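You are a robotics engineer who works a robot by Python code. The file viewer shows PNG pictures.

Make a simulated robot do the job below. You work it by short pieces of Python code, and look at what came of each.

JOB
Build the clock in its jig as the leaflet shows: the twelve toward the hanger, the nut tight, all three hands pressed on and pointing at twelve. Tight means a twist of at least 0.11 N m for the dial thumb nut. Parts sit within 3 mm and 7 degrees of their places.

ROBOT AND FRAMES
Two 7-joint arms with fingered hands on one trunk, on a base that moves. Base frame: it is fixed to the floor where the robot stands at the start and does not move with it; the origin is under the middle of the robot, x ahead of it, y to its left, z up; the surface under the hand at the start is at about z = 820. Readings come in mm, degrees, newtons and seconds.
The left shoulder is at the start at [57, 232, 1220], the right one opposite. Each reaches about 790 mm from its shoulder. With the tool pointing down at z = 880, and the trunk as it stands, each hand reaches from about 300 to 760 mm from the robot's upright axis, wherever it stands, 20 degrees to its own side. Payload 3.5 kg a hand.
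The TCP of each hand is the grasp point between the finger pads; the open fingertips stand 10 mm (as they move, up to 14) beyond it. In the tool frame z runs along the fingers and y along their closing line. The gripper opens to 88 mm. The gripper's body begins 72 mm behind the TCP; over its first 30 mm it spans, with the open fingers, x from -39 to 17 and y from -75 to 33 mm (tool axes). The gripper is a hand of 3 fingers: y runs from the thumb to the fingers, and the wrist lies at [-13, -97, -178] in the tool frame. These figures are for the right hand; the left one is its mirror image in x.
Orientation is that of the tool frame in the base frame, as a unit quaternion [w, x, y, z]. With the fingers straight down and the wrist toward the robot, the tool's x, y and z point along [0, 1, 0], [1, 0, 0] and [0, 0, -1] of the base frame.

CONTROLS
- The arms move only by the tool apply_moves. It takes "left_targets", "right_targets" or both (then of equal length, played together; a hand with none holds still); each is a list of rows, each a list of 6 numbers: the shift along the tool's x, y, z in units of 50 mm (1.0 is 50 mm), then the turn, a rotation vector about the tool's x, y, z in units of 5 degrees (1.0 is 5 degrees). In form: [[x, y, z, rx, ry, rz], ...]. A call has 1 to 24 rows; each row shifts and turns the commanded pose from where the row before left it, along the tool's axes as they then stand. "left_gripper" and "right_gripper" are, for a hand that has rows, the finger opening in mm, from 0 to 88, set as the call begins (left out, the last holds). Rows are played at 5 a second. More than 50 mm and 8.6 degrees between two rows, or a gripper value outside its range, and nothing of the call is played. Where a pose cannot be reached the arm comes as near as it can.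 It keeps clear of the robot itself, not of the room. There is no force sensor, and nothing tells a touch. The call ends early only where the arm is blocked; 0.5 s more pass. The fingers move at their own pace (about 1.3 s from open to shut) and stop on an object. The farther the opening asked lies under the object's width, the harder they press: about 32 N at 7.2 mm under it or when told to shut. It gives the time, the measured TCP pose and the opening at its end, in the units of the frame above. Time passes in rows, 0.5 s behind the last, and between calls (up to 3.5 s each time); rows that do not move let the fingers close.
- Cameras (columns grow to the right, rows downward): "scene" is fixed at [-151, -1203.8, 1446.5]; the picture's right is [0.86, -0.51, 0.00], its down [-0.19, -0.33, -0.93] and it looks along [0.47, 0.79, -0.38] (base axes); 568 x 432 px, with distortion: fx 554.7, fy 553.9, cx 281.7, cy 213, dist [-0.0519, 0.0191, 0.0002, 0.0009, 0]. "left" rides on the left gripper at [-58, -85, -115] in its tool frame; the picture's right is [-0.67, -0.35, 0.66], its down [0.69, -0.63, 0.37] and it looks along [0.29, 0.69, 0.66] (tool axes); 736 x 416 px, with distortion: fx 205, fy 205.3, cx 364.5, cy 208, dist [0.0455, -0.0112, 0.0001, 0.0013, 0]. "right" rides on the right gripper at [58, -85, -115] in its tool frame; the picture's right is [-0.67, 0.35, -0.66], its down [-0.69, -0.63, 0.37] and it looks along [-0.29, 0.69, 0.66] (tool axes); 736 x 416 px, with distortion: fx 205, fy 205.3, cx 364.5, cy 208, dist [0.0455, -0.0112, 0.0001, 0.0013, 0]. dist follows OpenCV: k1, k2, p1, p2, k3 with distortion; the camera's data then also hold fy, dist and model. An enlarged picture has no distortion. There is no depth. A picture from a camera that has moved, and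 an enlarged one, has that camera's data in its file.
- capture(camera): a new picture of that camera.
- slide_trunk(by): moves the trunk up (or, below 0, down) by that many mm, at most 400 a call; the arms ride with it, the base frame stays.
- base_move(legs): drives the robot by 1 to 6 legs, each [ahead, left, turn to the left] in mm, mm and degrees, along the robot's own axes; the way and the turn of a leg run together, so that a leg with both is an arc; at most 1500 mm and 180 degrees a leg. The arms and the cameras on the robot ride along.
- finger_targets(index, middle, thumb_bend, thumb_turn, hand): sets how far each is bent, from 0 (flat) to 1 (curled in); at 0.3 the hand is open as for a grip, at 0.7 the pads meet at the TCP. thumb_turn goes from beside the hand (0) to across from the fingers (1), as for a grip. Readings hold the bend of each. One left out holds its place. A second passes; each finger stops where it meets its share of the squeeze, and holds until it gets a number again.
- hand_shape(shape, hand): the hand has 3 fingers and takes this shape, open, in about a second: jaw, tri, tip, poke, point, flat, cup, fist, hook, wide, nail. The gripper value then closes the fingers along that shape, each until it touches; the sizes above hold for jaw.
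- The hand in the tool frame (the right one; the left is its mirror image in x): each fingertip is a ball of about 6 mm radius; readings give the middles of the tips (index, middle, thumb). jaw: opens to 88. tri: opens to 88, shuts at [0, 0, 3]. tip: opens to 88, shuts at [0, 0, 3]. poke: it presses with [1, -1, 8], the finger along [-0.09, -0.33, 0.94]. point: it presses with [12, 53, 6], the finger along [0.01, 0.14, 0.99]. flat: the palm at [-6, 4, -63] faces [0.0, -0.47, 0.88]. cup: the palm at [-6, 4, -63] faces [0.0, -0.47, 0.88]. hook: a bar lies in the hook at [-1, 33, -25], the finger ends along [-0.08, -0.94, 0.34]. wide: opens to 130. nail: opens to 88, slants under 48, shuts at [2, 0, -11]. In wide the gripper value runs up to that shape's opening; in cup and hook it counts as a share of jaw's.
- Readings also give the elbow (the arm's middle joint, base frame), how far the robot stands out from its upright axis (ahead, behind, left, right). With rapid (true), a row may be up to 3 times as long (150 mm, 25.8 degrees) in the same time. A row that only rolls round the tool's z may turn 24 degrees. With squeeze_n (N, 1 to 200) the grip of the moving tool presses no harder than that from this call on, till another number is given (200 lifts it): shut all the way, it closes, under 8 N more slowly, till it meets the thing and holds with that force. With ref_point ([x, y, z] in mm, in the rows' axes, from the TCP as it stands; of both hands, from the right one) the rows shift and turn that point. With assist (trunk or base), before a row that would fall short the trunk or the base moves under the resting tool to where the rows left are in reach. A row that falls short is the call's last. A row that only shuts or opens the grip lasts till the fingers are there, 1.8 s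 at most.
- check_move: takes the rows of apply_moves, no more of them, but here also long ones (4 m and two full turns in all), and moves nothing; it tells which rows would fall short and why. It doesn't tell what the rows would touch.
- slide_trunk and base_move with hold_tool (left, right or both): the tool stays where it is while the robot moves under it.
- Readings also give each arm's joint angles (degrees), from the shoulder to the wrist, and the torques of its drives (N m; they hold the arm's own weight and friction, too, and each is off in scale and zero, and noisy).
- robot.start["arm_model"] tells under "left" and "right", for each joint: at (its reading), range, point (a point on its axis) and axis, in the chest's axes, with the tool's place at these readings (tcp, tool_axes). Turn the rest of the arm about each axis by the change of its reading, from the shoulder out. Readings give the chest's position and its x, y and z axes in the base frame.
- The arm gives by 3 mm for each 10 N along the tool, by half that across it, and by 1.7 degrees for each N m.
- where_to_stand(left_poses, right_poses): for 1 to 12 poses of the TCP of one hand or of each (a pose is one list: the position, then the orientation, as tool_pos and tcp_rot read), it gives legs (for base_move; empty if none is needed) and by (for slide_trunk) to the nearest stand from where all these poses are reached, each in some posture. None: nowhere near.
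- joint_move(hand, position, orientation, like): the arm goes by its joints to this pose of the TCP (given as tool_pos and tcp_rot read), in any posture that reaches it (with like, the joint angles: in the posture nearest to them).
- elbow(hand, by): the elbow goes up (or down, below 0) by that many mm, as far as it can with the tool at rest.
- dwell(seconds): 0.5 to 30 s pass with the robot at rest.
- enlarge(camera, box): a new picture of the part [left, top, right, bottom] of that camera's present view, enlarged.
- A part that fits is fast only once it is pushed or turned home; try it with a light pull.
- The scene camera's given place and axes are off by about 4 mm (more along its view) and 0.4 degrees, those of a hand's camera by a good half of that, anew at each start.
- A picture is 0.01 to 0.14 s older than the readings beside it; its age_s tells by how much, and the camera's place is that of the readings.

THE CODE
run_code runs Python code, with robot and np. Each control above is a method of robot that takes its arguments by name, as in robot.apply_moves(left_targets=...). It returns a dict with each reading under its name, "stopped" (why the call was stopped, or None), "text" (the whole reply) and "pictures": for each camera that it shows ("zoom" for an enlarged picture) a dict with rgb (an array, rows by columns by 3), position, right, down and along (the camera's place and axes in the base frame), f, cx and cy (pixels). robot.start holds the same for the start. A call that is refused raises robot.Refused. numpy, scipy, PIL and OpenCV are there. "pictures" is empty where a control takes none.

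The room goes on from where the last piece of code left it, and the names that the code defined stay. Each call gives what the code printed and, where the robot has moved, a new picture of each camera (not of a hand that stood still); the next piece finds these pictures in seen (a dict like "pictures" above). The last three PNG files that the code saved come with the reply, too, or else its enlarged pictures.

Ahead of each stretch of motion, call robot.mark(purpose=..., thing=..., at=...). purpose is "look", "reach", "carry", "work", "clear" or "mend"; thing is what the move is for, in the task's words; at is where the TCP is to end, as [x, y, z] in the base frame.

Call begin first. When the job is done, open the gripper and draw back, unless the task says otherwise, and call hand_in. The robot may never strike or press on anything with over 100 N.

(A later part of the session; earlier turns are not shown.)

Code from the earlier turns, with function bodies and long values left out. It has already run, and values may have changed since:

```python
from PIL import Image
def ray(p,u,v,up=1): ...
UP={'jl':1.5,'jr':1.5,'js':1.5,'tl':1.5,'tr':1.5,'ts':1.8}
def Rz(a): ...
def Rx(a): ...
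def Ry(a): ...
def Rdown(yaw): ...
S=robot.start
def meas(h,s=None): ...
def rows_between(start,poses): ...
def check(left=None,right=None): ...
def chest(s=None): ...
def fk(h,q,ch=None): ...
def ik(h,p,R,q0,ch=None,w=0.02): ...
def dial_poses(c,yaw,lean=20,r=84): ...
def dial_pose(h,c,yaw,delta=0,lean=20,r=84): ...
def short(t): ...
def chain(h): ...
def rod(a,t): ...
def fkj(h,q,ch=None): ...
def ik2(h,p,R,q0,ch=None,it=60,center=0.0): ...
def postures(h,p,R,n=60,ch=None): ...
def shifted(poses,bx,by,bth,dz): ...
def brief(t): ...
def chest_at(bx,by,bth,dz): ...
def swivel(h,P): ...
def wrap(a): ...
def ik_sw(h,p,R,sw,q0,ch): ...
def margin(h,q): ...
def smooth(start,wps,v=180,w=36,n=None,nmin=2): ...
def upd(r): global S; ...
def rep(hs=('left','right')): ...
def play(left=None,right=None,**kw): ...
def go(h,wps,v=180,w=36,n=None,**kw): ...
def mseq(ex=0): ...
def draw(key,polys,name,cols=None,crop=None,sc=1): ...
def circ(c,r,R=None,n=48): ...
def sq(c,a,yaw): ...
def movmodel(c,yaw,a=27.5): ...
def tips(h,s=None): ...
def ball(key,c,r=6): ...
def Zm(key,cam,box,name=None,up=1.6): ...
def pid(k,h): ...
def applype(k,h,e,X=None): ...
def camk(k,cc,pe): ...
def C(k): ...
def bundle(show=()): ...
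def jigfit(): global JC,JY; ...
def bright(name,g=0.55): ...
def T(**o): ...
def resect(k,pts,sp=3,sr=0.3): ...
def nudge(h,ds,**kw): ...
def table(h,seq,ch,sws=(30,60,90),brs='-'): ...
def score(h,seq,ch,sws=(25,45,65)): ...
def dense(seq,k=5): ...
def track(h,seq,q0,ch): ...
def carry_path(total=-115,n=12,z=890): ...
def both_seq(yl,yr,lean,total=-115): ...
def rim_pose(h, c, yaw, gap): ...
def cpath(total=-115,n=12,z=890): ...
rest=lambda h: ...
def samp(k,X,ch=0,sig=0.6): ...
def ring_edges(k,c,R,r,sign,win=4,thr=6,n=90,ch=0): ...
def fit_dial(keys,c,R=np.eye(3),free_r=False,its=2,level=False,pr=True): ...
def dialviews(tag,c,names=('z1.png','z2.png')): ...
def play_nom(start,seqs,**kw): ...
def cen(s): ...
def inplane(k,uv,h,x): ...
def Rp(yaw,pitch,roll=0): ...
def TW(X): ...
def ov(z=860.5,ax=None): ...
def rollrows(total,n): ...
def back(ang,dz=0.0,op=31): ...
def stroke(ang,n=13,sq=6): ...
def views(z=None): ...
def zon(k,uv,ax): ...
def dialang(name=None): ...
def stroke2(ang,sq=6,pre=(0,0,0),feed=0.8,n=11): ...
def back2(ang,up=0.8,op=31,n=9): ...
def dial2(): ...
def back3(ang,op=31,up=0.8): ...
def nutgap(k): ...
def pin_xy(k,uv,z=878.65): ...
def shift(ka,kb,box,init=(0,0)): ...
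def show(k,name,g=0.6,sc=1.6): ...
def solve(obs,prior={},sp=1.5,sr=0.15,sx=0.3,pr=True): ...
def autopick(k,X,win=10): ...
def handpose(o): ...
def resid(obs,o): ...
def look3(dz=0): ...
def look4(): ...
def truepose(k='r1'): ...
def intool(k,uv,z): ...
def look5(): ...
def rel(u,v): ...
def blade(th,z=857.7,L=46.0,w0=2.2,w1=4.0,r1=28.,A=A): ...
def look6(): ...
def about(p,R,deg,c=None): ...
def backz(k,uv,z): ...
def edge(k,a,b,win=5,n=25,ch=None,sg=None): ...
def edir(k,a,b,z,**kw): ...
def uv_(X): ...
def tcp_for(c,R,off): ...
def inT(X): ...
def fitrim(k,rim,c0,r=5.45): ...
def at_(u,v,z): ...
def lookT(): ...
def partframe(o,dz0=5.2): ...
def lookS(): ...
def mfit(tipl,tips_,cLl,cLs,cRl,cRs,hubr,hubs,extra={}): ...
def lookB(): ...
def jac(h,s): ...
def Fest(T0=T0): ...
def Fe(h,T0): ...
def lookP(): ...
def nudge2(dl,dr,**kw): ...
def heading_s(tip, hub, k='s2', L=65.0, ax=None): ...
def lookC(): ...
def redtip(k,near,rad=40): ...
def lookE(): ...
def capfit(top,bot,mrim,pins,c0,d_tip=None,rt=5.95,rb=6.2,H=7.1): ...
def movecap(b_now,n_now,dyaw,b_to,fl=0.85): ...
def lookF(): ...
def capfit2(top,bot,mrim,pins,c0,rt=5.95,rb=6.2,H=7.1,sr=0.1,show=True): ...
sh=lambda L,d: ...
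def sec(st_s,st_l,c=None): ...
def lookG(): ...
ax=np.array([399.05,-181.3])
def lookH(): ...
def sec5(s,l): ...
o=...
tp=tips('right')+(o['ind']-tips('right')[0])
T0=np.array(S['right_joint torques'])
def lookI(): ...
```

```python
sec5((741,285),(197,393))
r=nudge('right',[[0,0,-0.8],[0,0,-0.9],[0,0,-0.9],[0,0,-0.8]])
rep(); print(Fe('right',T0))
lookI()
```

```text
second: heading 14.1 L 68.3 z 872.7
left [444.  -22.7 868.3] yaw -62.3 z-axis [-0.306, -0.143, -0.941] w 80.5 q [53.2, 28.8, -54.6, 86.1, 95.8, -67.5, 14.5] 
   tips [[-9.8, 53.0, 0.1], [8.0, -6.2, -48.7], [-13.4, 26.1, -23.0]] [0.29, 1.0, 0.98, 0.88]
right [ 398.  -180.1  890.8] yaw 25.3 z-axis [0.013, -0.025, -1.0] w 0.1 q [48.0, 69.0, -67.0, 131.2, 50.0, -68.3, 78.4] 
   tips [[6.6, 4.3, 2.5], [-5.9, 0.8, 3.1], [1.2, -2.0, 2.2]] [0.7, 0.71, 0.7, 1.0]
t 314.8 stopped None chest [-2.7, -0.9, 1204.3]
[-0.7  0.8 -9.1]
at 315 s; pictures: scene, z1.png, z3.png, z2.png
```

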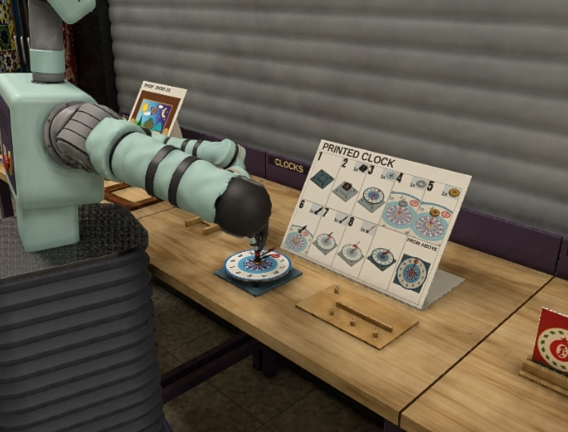

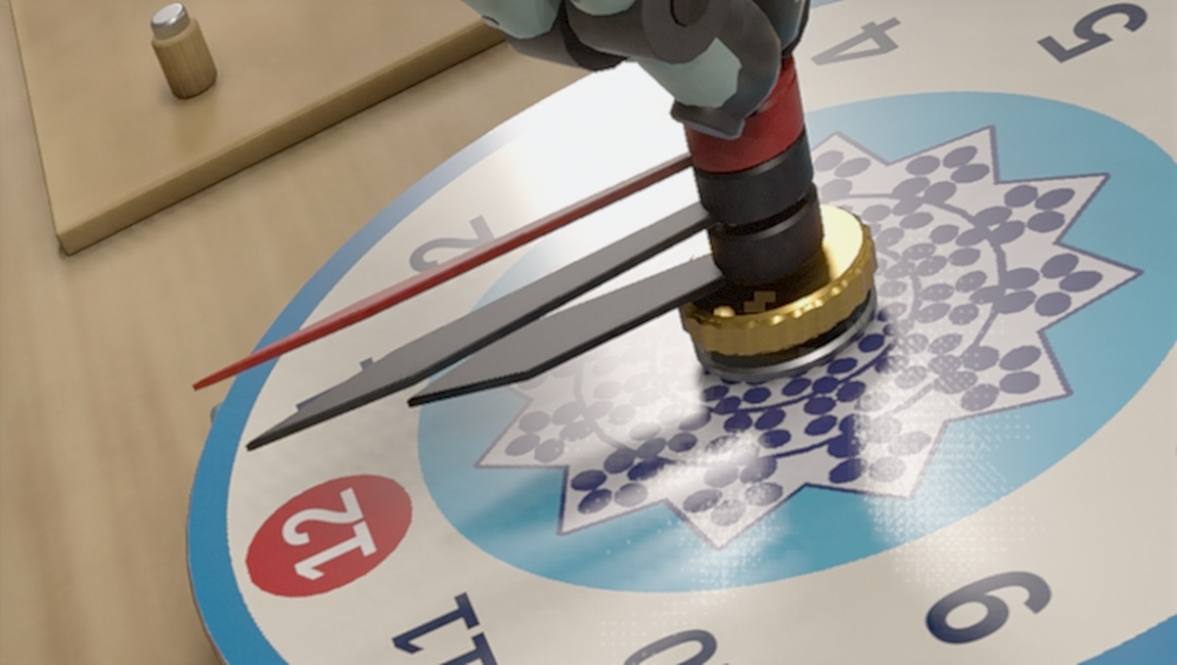

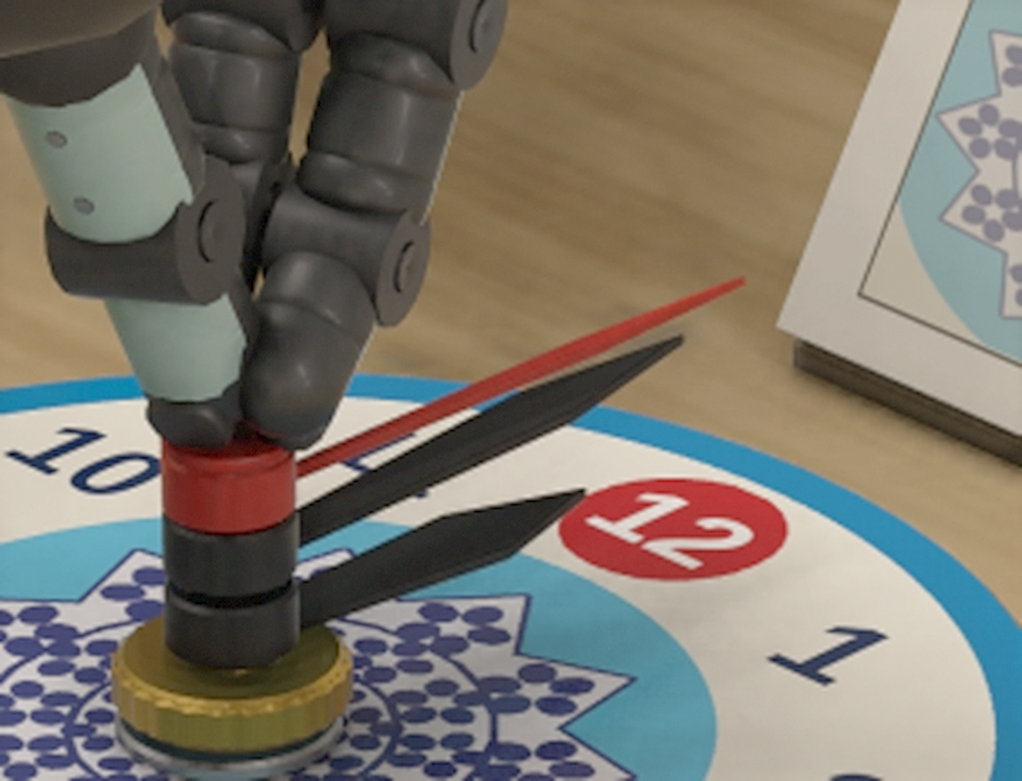

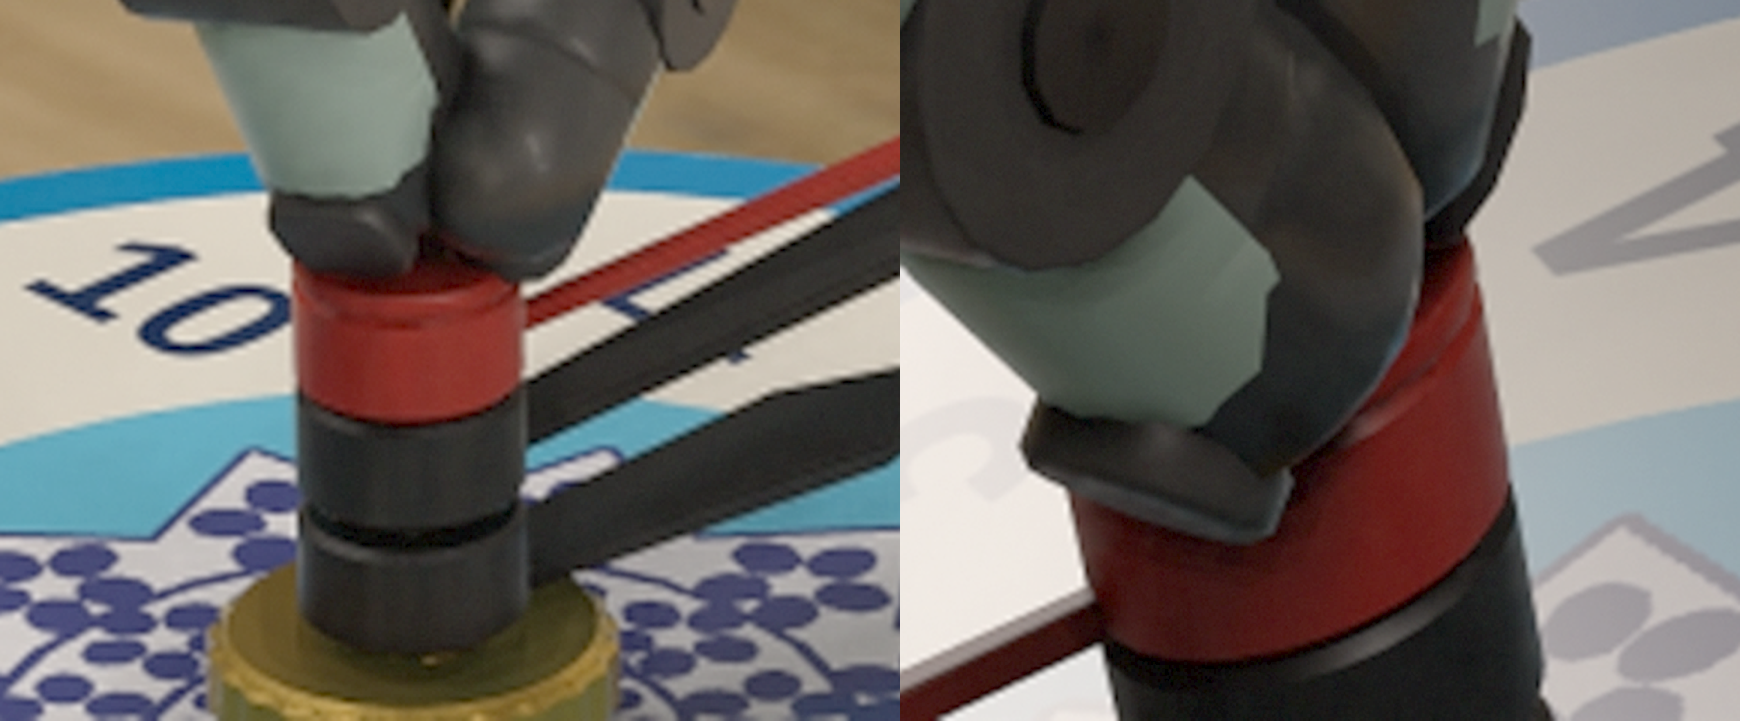

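```python
sec5((745,280),(195,386))
robot.mark(purpose="clear",thing="second hand",at=[398.6,-181,897])
r=nudge('right',[[0,0,1.5],[0,0,2.0],[0,0,3.0],[0,0,4.0]])
rep(); print(Fe('right',T0))
lookI()
```

```text
second: heading 13.6 L 68.2 z 873.4
left [444.1 -22.8 868.4] yaw -62.3 z-axis [-0.306, -0.143, -0.941] w 80.5 q [53.2, 28.9, -54.6, 86.3, 95.8, -67.5, 14.6] 
   tips [[-9.8, 53.0, 0.1], [8.0, -6.2, -48.7], [-13.4, 26.1, -23.0]] [0.29, 1.0, 0.98, 0.88]
right [ 397.3 -179.4  896.6] yaw 25.3 z-axis [0.009, -0.023, -1.0] w 0.1 q [48.7, 69.6, -66.7, 132.1, 51.5, -69.1, 78.8] 
   tips [[6.6, 4.3, 2.5], [-5.9, 0.8, 3.1], [1.2, -2.0, 2.2]] [0.7, 0.71, 0.7, 1.0]
t 315.9 stopped None chest [-2.2, -1.1, 1204.2]
[ 0.5 -0.  -0.5]
at 316 s; pictures: scene, right, z1.png, z3.png, z2.png
```

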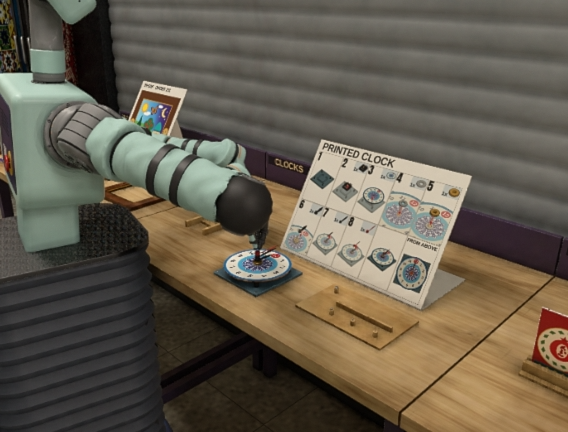

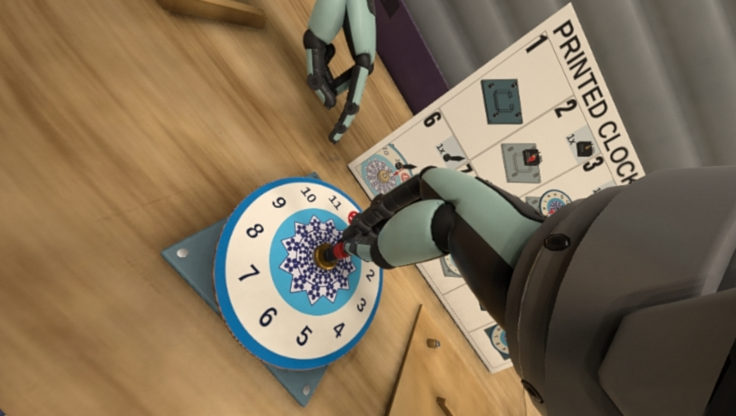

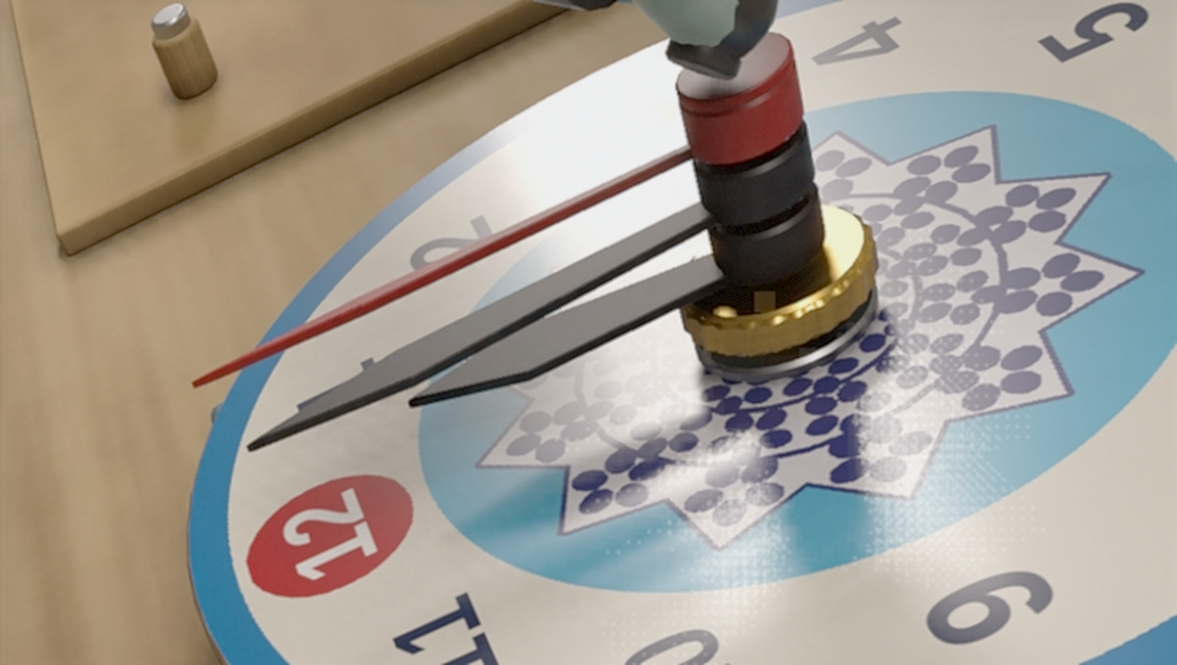

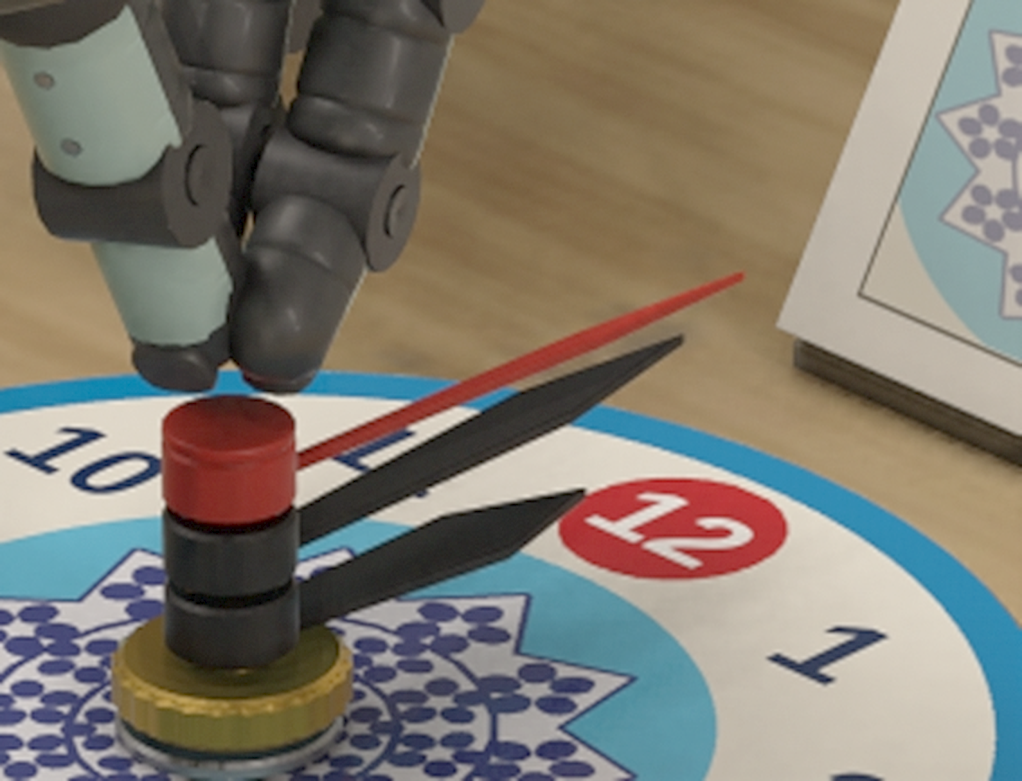

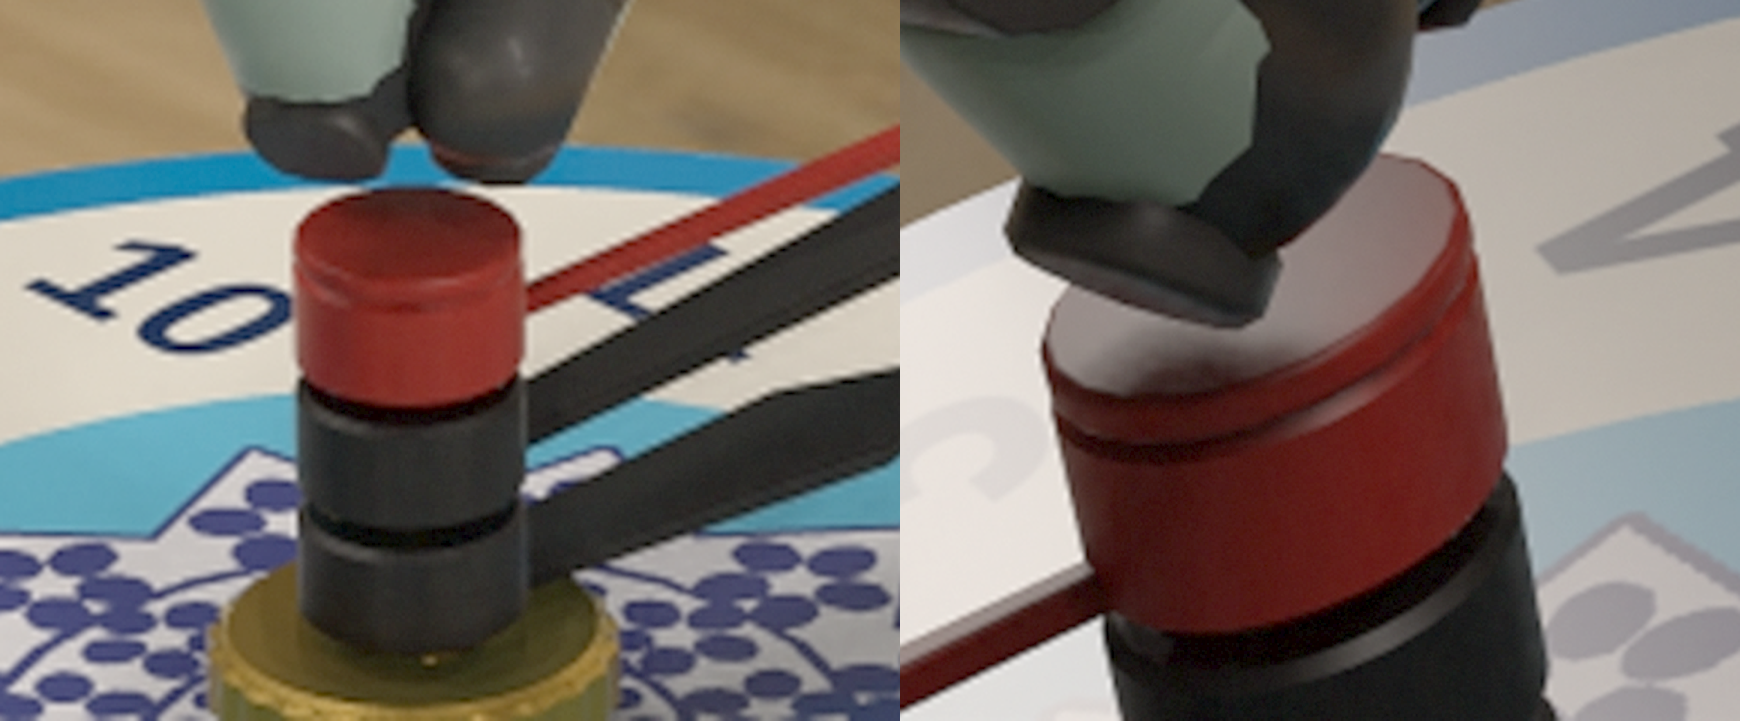

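```python
sec5((744,275),(194,383))
Zm('sw','scene',[205,232,310,305],'z3.png',up=1.8); Zm('lw','left',[340,70,480,200],'z1.png'); Zm('rw','right',[140,150,420,416],'z2.png')
for n in '123': bright(f'z{n}.png',0.7)
```

```text
second: heading 13.7 L 68.2 z 873.9
at 316 s; pictures: z1.png, z2.png, z3.png
```

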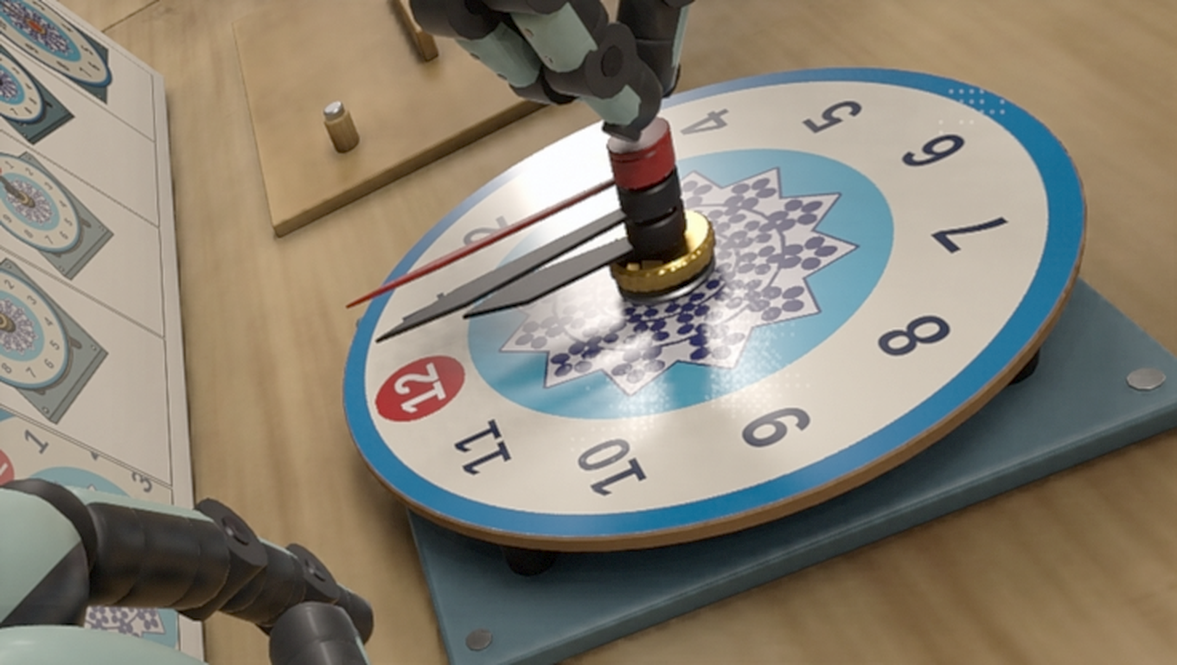

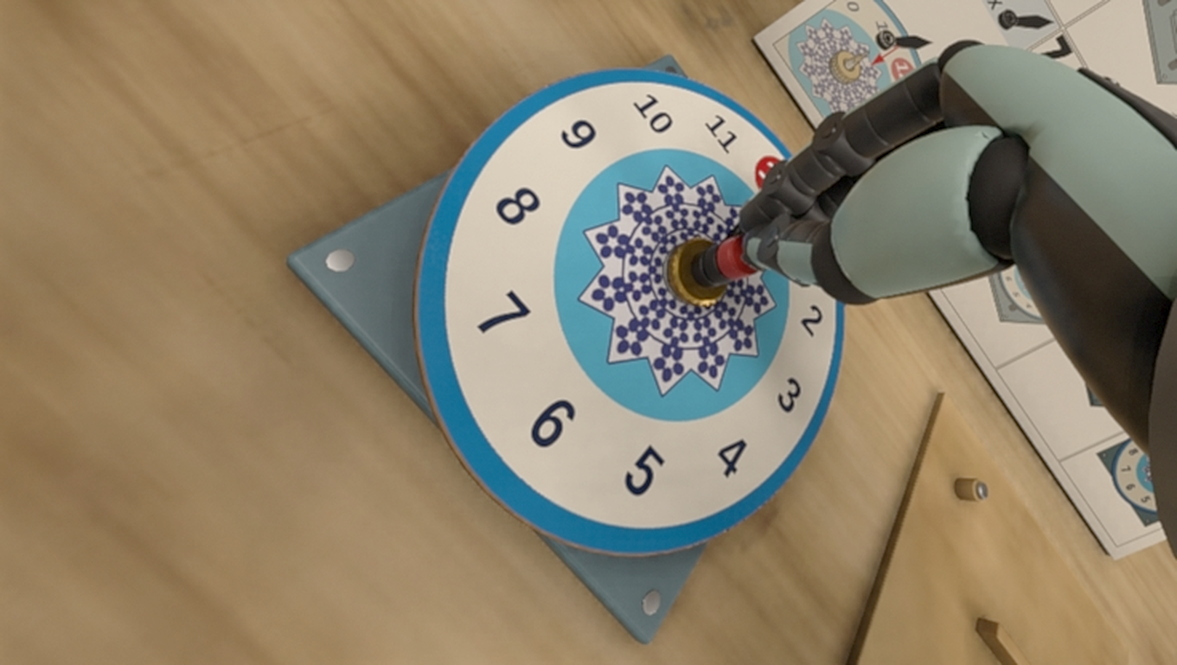

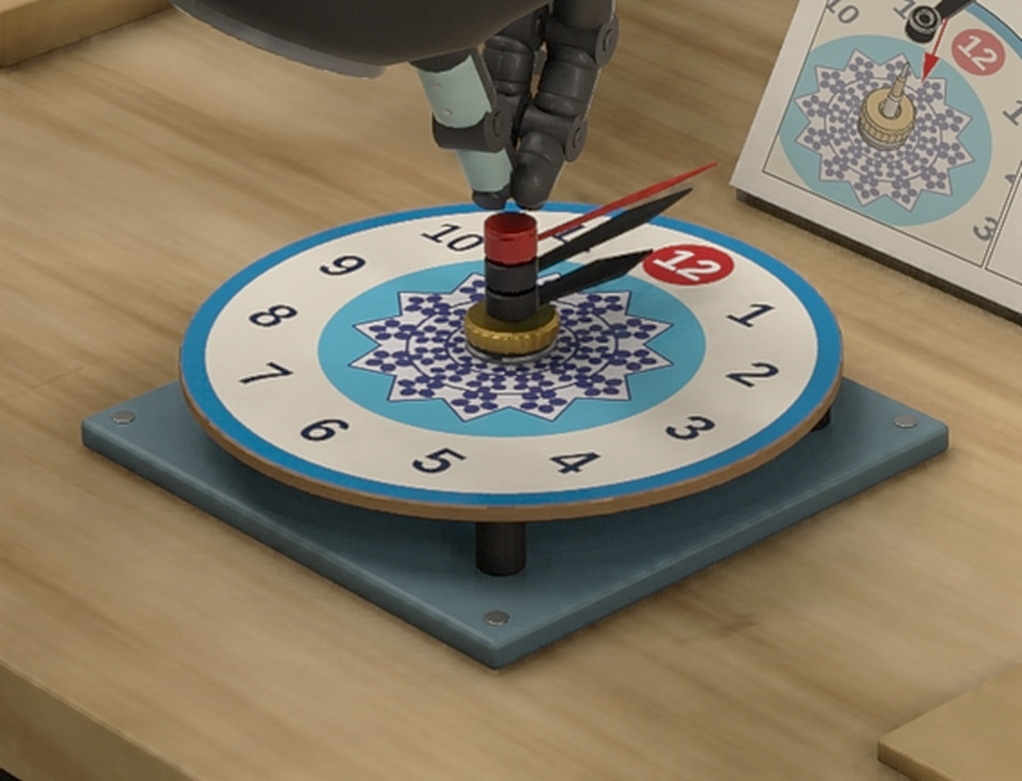

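```python
o=solve(dict(a=dict(sw=(123,417),rw=(339,261),lw=(1146,378)),b=dict(sw=(495,618),rw=(651,602)),cap=dict(sw=(511,226),lw=(641,133)),tw=dict(sw=(688,265),lw=(420,388))))
def onz(k,uv,z):
    o_,d=ray(C(k),*uv,UP[k]); return o_+d*(z-o_[2])/d[2]
zj=(o['a'][2]+o['b'][2])/2
c=onz('sw',(905,422),zj); d_=onz('lw',(479,639),zj); a=onz('sw',(123,417),zj); b=onz('sw',(495,618),zj)
hd=lambda v:np.degrees(np.arctan2(v[1],v[0])).round(1)
print('jig headings',hd(c-b),hd(d_-o['a']),hd(a-b)-90,'centre',(a+c)/2,(o['b']+d_)/2)
print('12 at',hd(o['tw']-[399.05,-181.3,0]),o['tw'])
for k in ('sw','lw','rw'):
    try: fit_dial([k],[399.05,-181.3,847.8],its=3)
    except Exception as e: print(k,e)
pr,Rr=meas('right'); pl,Rl=meas('left')
print({k:robot.start[k] for k in ('left_tool_pos','right_tool_pos','left_tcp_rot','right_tcp_rot')})
```

```text
('right', 397.3, -179.4, 896.6) [-0.11 -0.43 -0.43  0.   -0.   -0.01]
('left', 444.1, -22.8, 868.4) [ 0.29  0.03 -0.26  0.01  0.    0.01]
{'a': array([ 317.42, -133.17,  828.69]), 'b': array([ 349.91, -262.58,  828.32]), 'cap': array([ 397.93, -182.81,  880.86]), 'tw': array([ 457.1 , -165.19,  848.17])} rms 0.15 max 0.3
jig headings 13.8 13.9 13.799999999999997 centre [ 398.47 -181.99  828.5 ] [ 398.76 -181.76  828.41]
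12 at 15.5 [ 457.1  -165.19  848.17]
['sw'] c [ 403.   -173.01  843.65] tilt [ 0.05 -0.04] r [46.92 74.12] 12 at [(37.1, 33.9)] n 171 mad 0.09
['lw'] c [ 398.85 -182.11  847.57] tilt [0.03 0.02] r [46.92 74.12] 12 at [(-31.23, 55.6)] n 156 mad 0.09
['rw'] c [ 399.68 -180.77  846.95] tilt [-0.02 -0.05] r [46.92 74.12] 12 at [(19.97, 9.0)] n 155 mad 0.01
{'left_tool_pos': [406.3, -10.5, 1153.8], 'right_tool_pos': [335.9, -431.3, 1023.8], 'left_tcp_rot': [0.0, 0.707, 0.707, -0.001], 'right_tcp_rot': [-0.001, 0.707, 0.708, 0.001]}
at 316 s; pictures: none, as the robot has not moved
```

```python
Lw=smooth(meas('left'),[(pl+[-8,6,40],Rl),(np.array([400,50,990.]),Rp(-50,0,10))],n=9)
Rw=smooth(meas('right'),[(pr+[0,0,35],Rr),(np.array([375,-290,1010.]),Rp(20,0,0))],n=9)
print(check(left=Lw,right=Rw)[:900])
```

```text
every row is in reach
left fingertips at the last pose, as now bent (base frame): [[426.0, 2.0, 986.0], [396.0, 54.0, 1037.0], [403.0, 19.0, 1009.0]]
right fingertips at the last pose, as now bent (base frame): [[378.0, -283.0, 1007.0], [380.0, -296.0, 1007.0], [375.0, -291.0, 1008.0]]
at 316 s; pictures: scene
```

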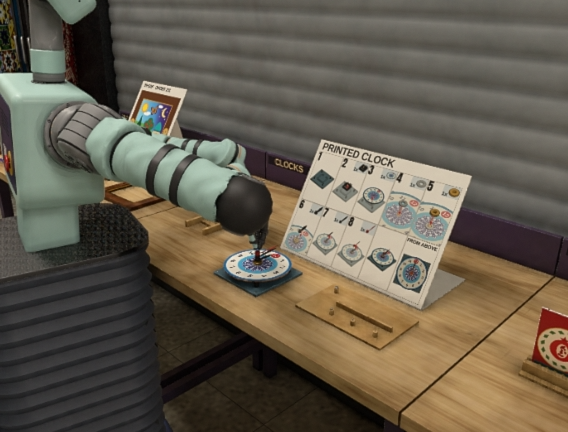

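```python
robot.mark(purpose="clear",thing="clock",at=[375,-290,1010])
r=play(left=Lw,right=Rw,right_gripper=88,left_gripper=88)
rep()
Zm('s2','scene',[248,234,290,266],'z3.png',up=1.8); bright('z3.png',0.65)
```

```text
left [397.9  50.  988.7] yaw -49.8 z-axis [0.136, 0.116, -0.984] w 80.5 q [63.3, 47.8, -59.5, 130.5, 72.8, -91.6, 65.8] 
   tips [[-9.8, 53.0, 0.1], [8.0, -6.2, -48.7], [-13.4, 26.1, -23.0]] [0.29, 1.0, 0.98, 0.88]
right [ 377.8 -291.6 1009.7] yaw 20.2 z-axis [-0.008, -0.004, -1.0] w 80.8 q [53.4, 104.3, -59.6, 139.2, 76.5, -48.6, 59.5] 
   tips [[6.5, 48.6, 1.6], [-7.3, 50.5, 3.2], [-0.3, -50.7, 0.5]] [0.31, 0.3, 0.34, 0.97]
t 318.3 stopped None chest [-2.1, -0.7, 1205.8]
at 319 s; pictures: scene, right, left, z3.png
```

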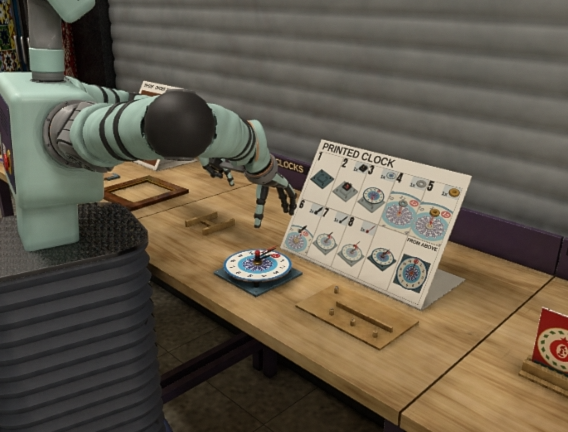

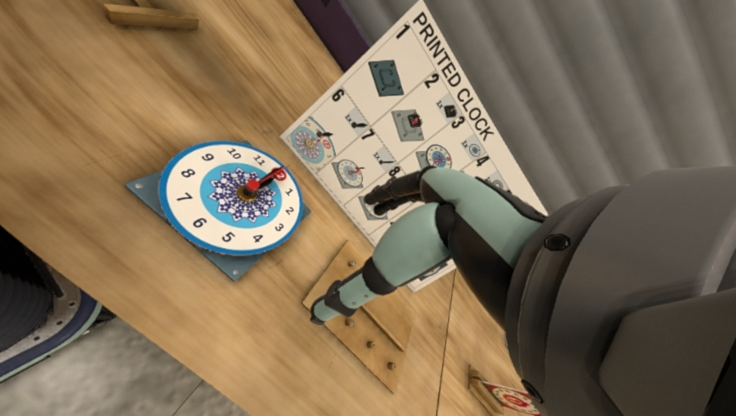

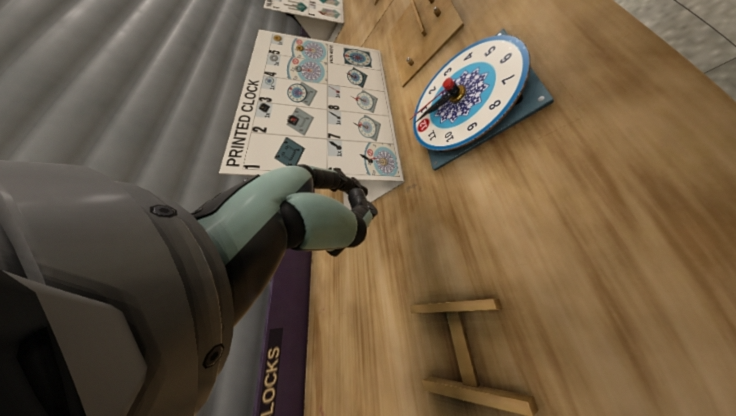

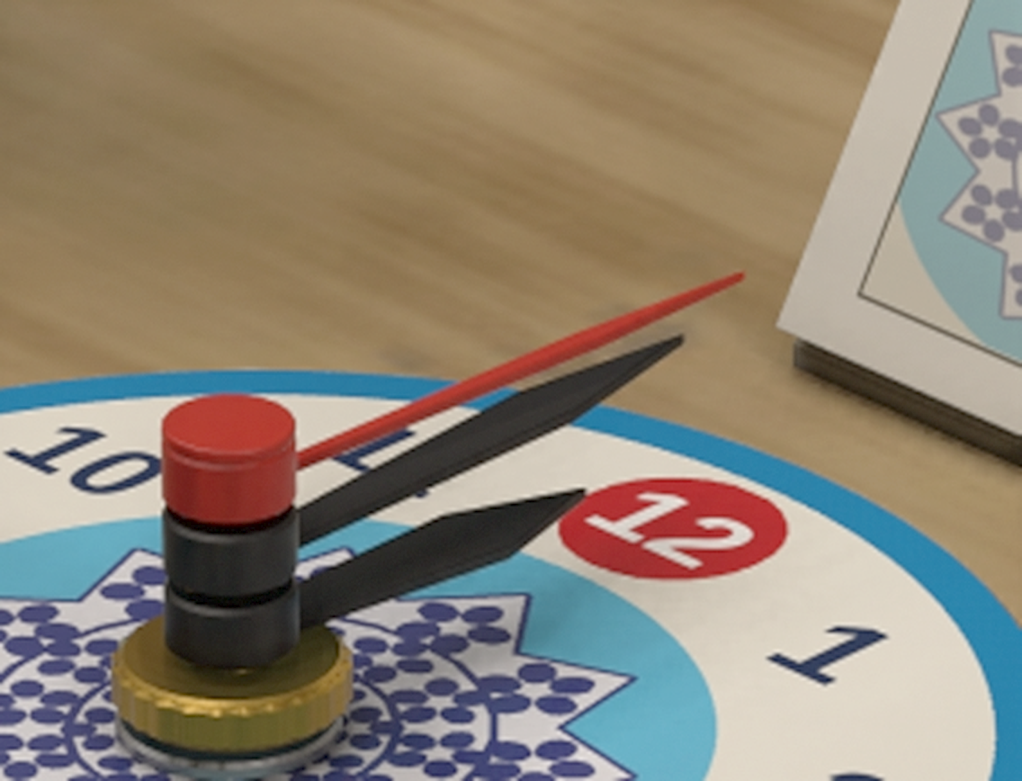

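```python
robot.mark(purpose="clear",thing="clock",at=[398,50,989])
upd(robot.hand_shape(shape='jaw',hand='left')); rep()
a=robot.start['pictures']['scene']['rgb']; b=robot.capture(camera='scene')['pictures']['scene']['rgb']
im=np.vstack([a[60:400,80:],b[60:400,80:]]); Image.fromarray(im).resize((im.shape[1]*2,im.shape[0]*2),Image.LANCZOS).save('z1.png')
Zm('rw','right',[120,120,330,290],'z2.png'); bright('z2.png',0.7)
Zm('sw','scene',[205,232,310,305],'z3.png',up=1.8); bright('z3.png',0.7)
```

```text
left [397.8  49.9 988.7] yaw -49.8 z-axis [0.134, 0.115, -0.984] w 80.9 q [63.3, 47.8, -59.5, 130.5, 72.9, -91.6, 65.8] 
   tips [[-6.1, 48.9, 2.0], [10.4, 43.7, 4.3], [-2.1, -46.5, 2.6]] [0.3, 0.35, 0.32, 0.96]
right [ 377.6 -291.4 1009.8] yaw 20.4 z-axis [-0.007, -0.003, -1.0] w 80.8 q [53.4, 104.3, -59.6, 139.2, 76.5, -48.7, 59.6] 
   tips [[6.5, 48.6, 1.6], [-7.3, 50.5, 3.2], [-0.3, -50.7, 0.5]] [0.31, 0.3, 0.34, 0.97]
t 320.9 stopped None chest [-2.3, -0.7, 1205.8]
at 325 s; pictures: scene, z1.png, z2.png, z3.png
```

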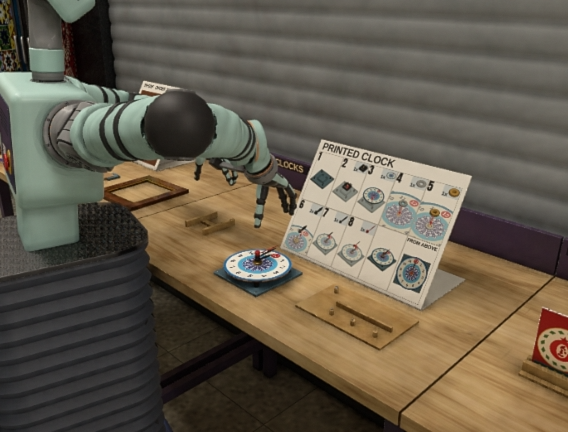

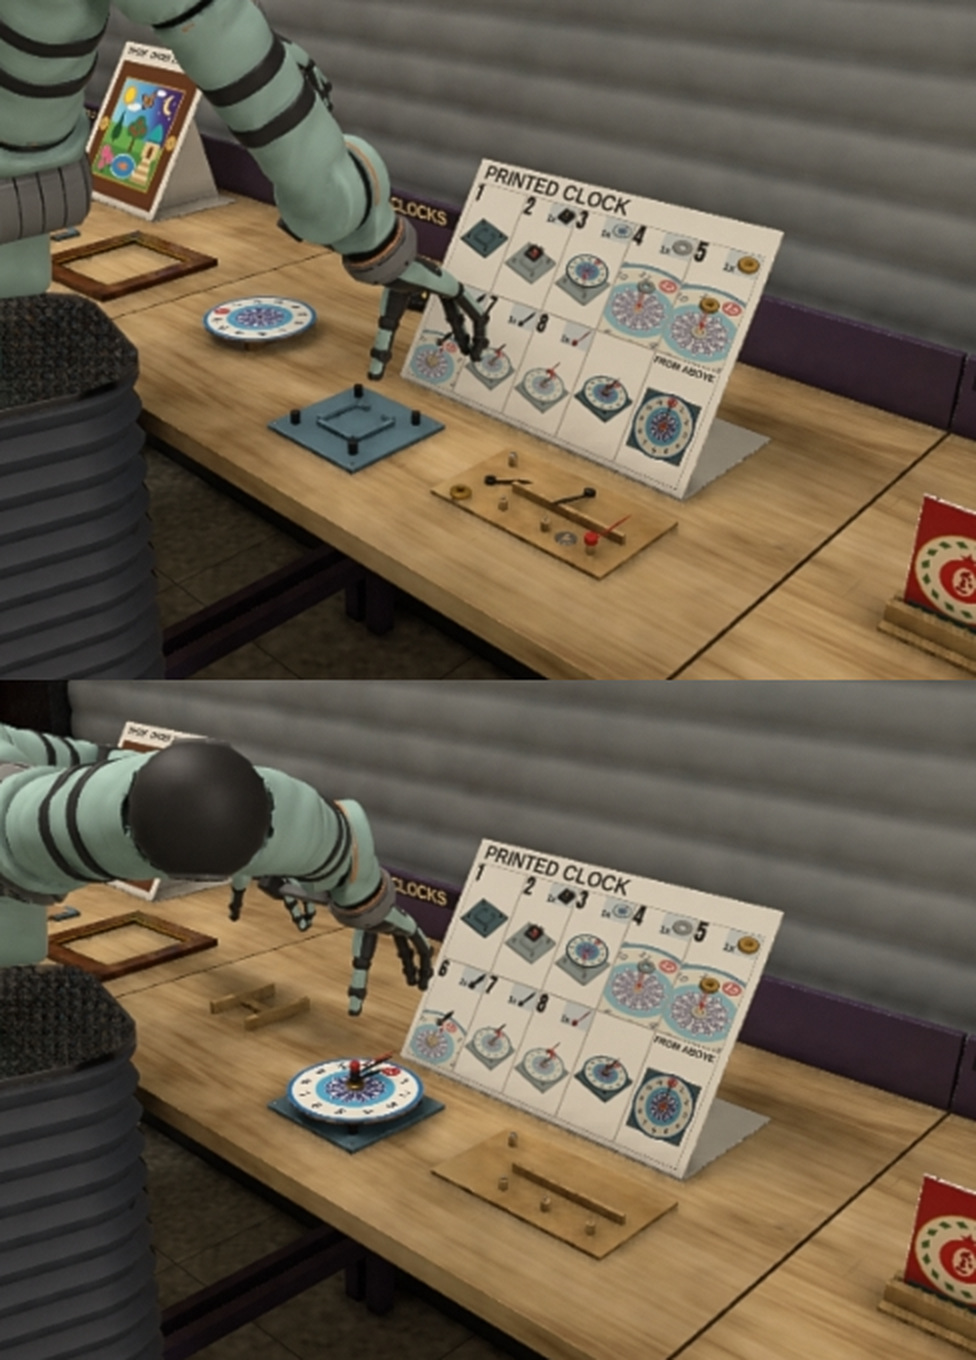

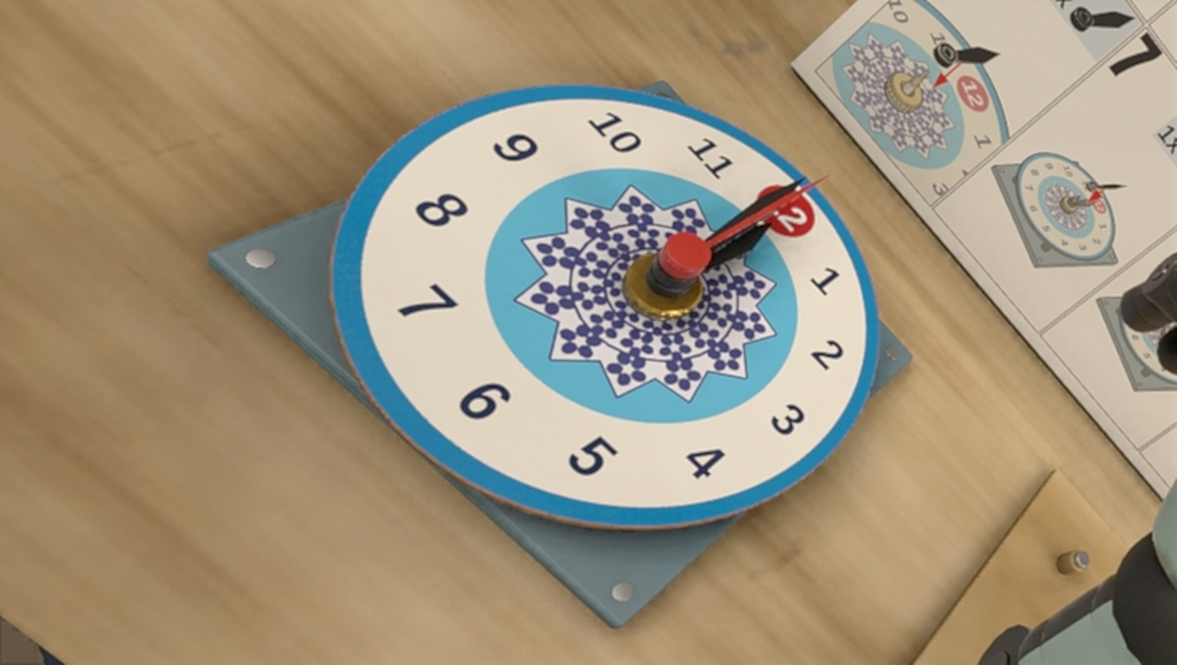

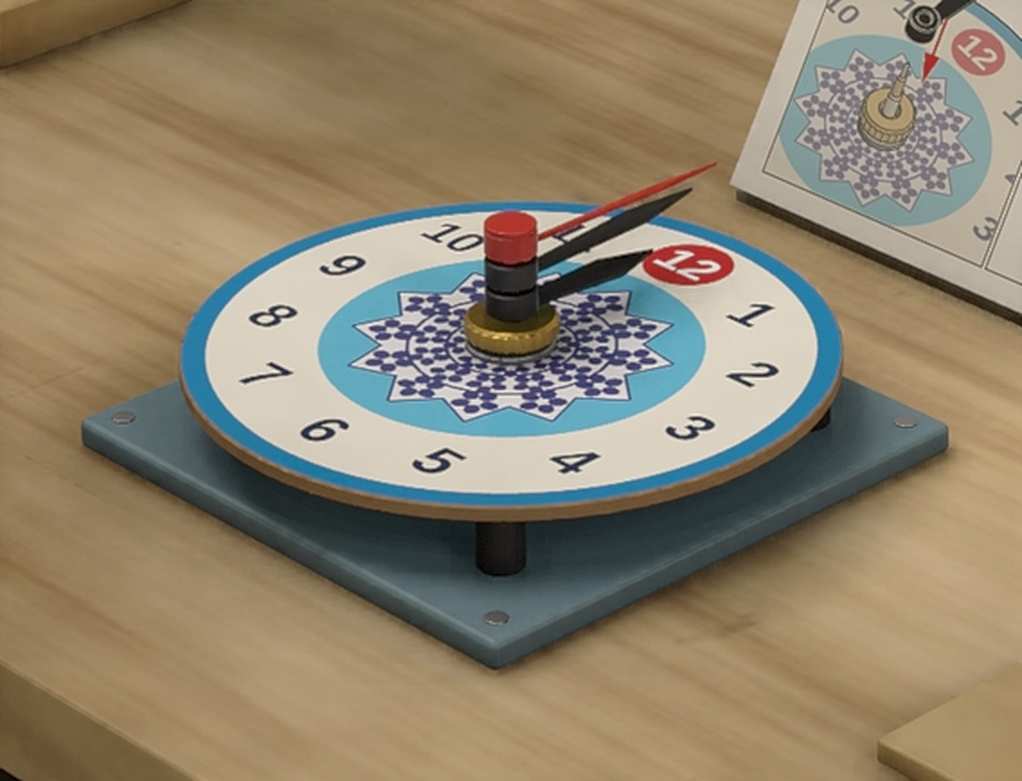

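Request:
hand_in()

```text
Handed in.
```

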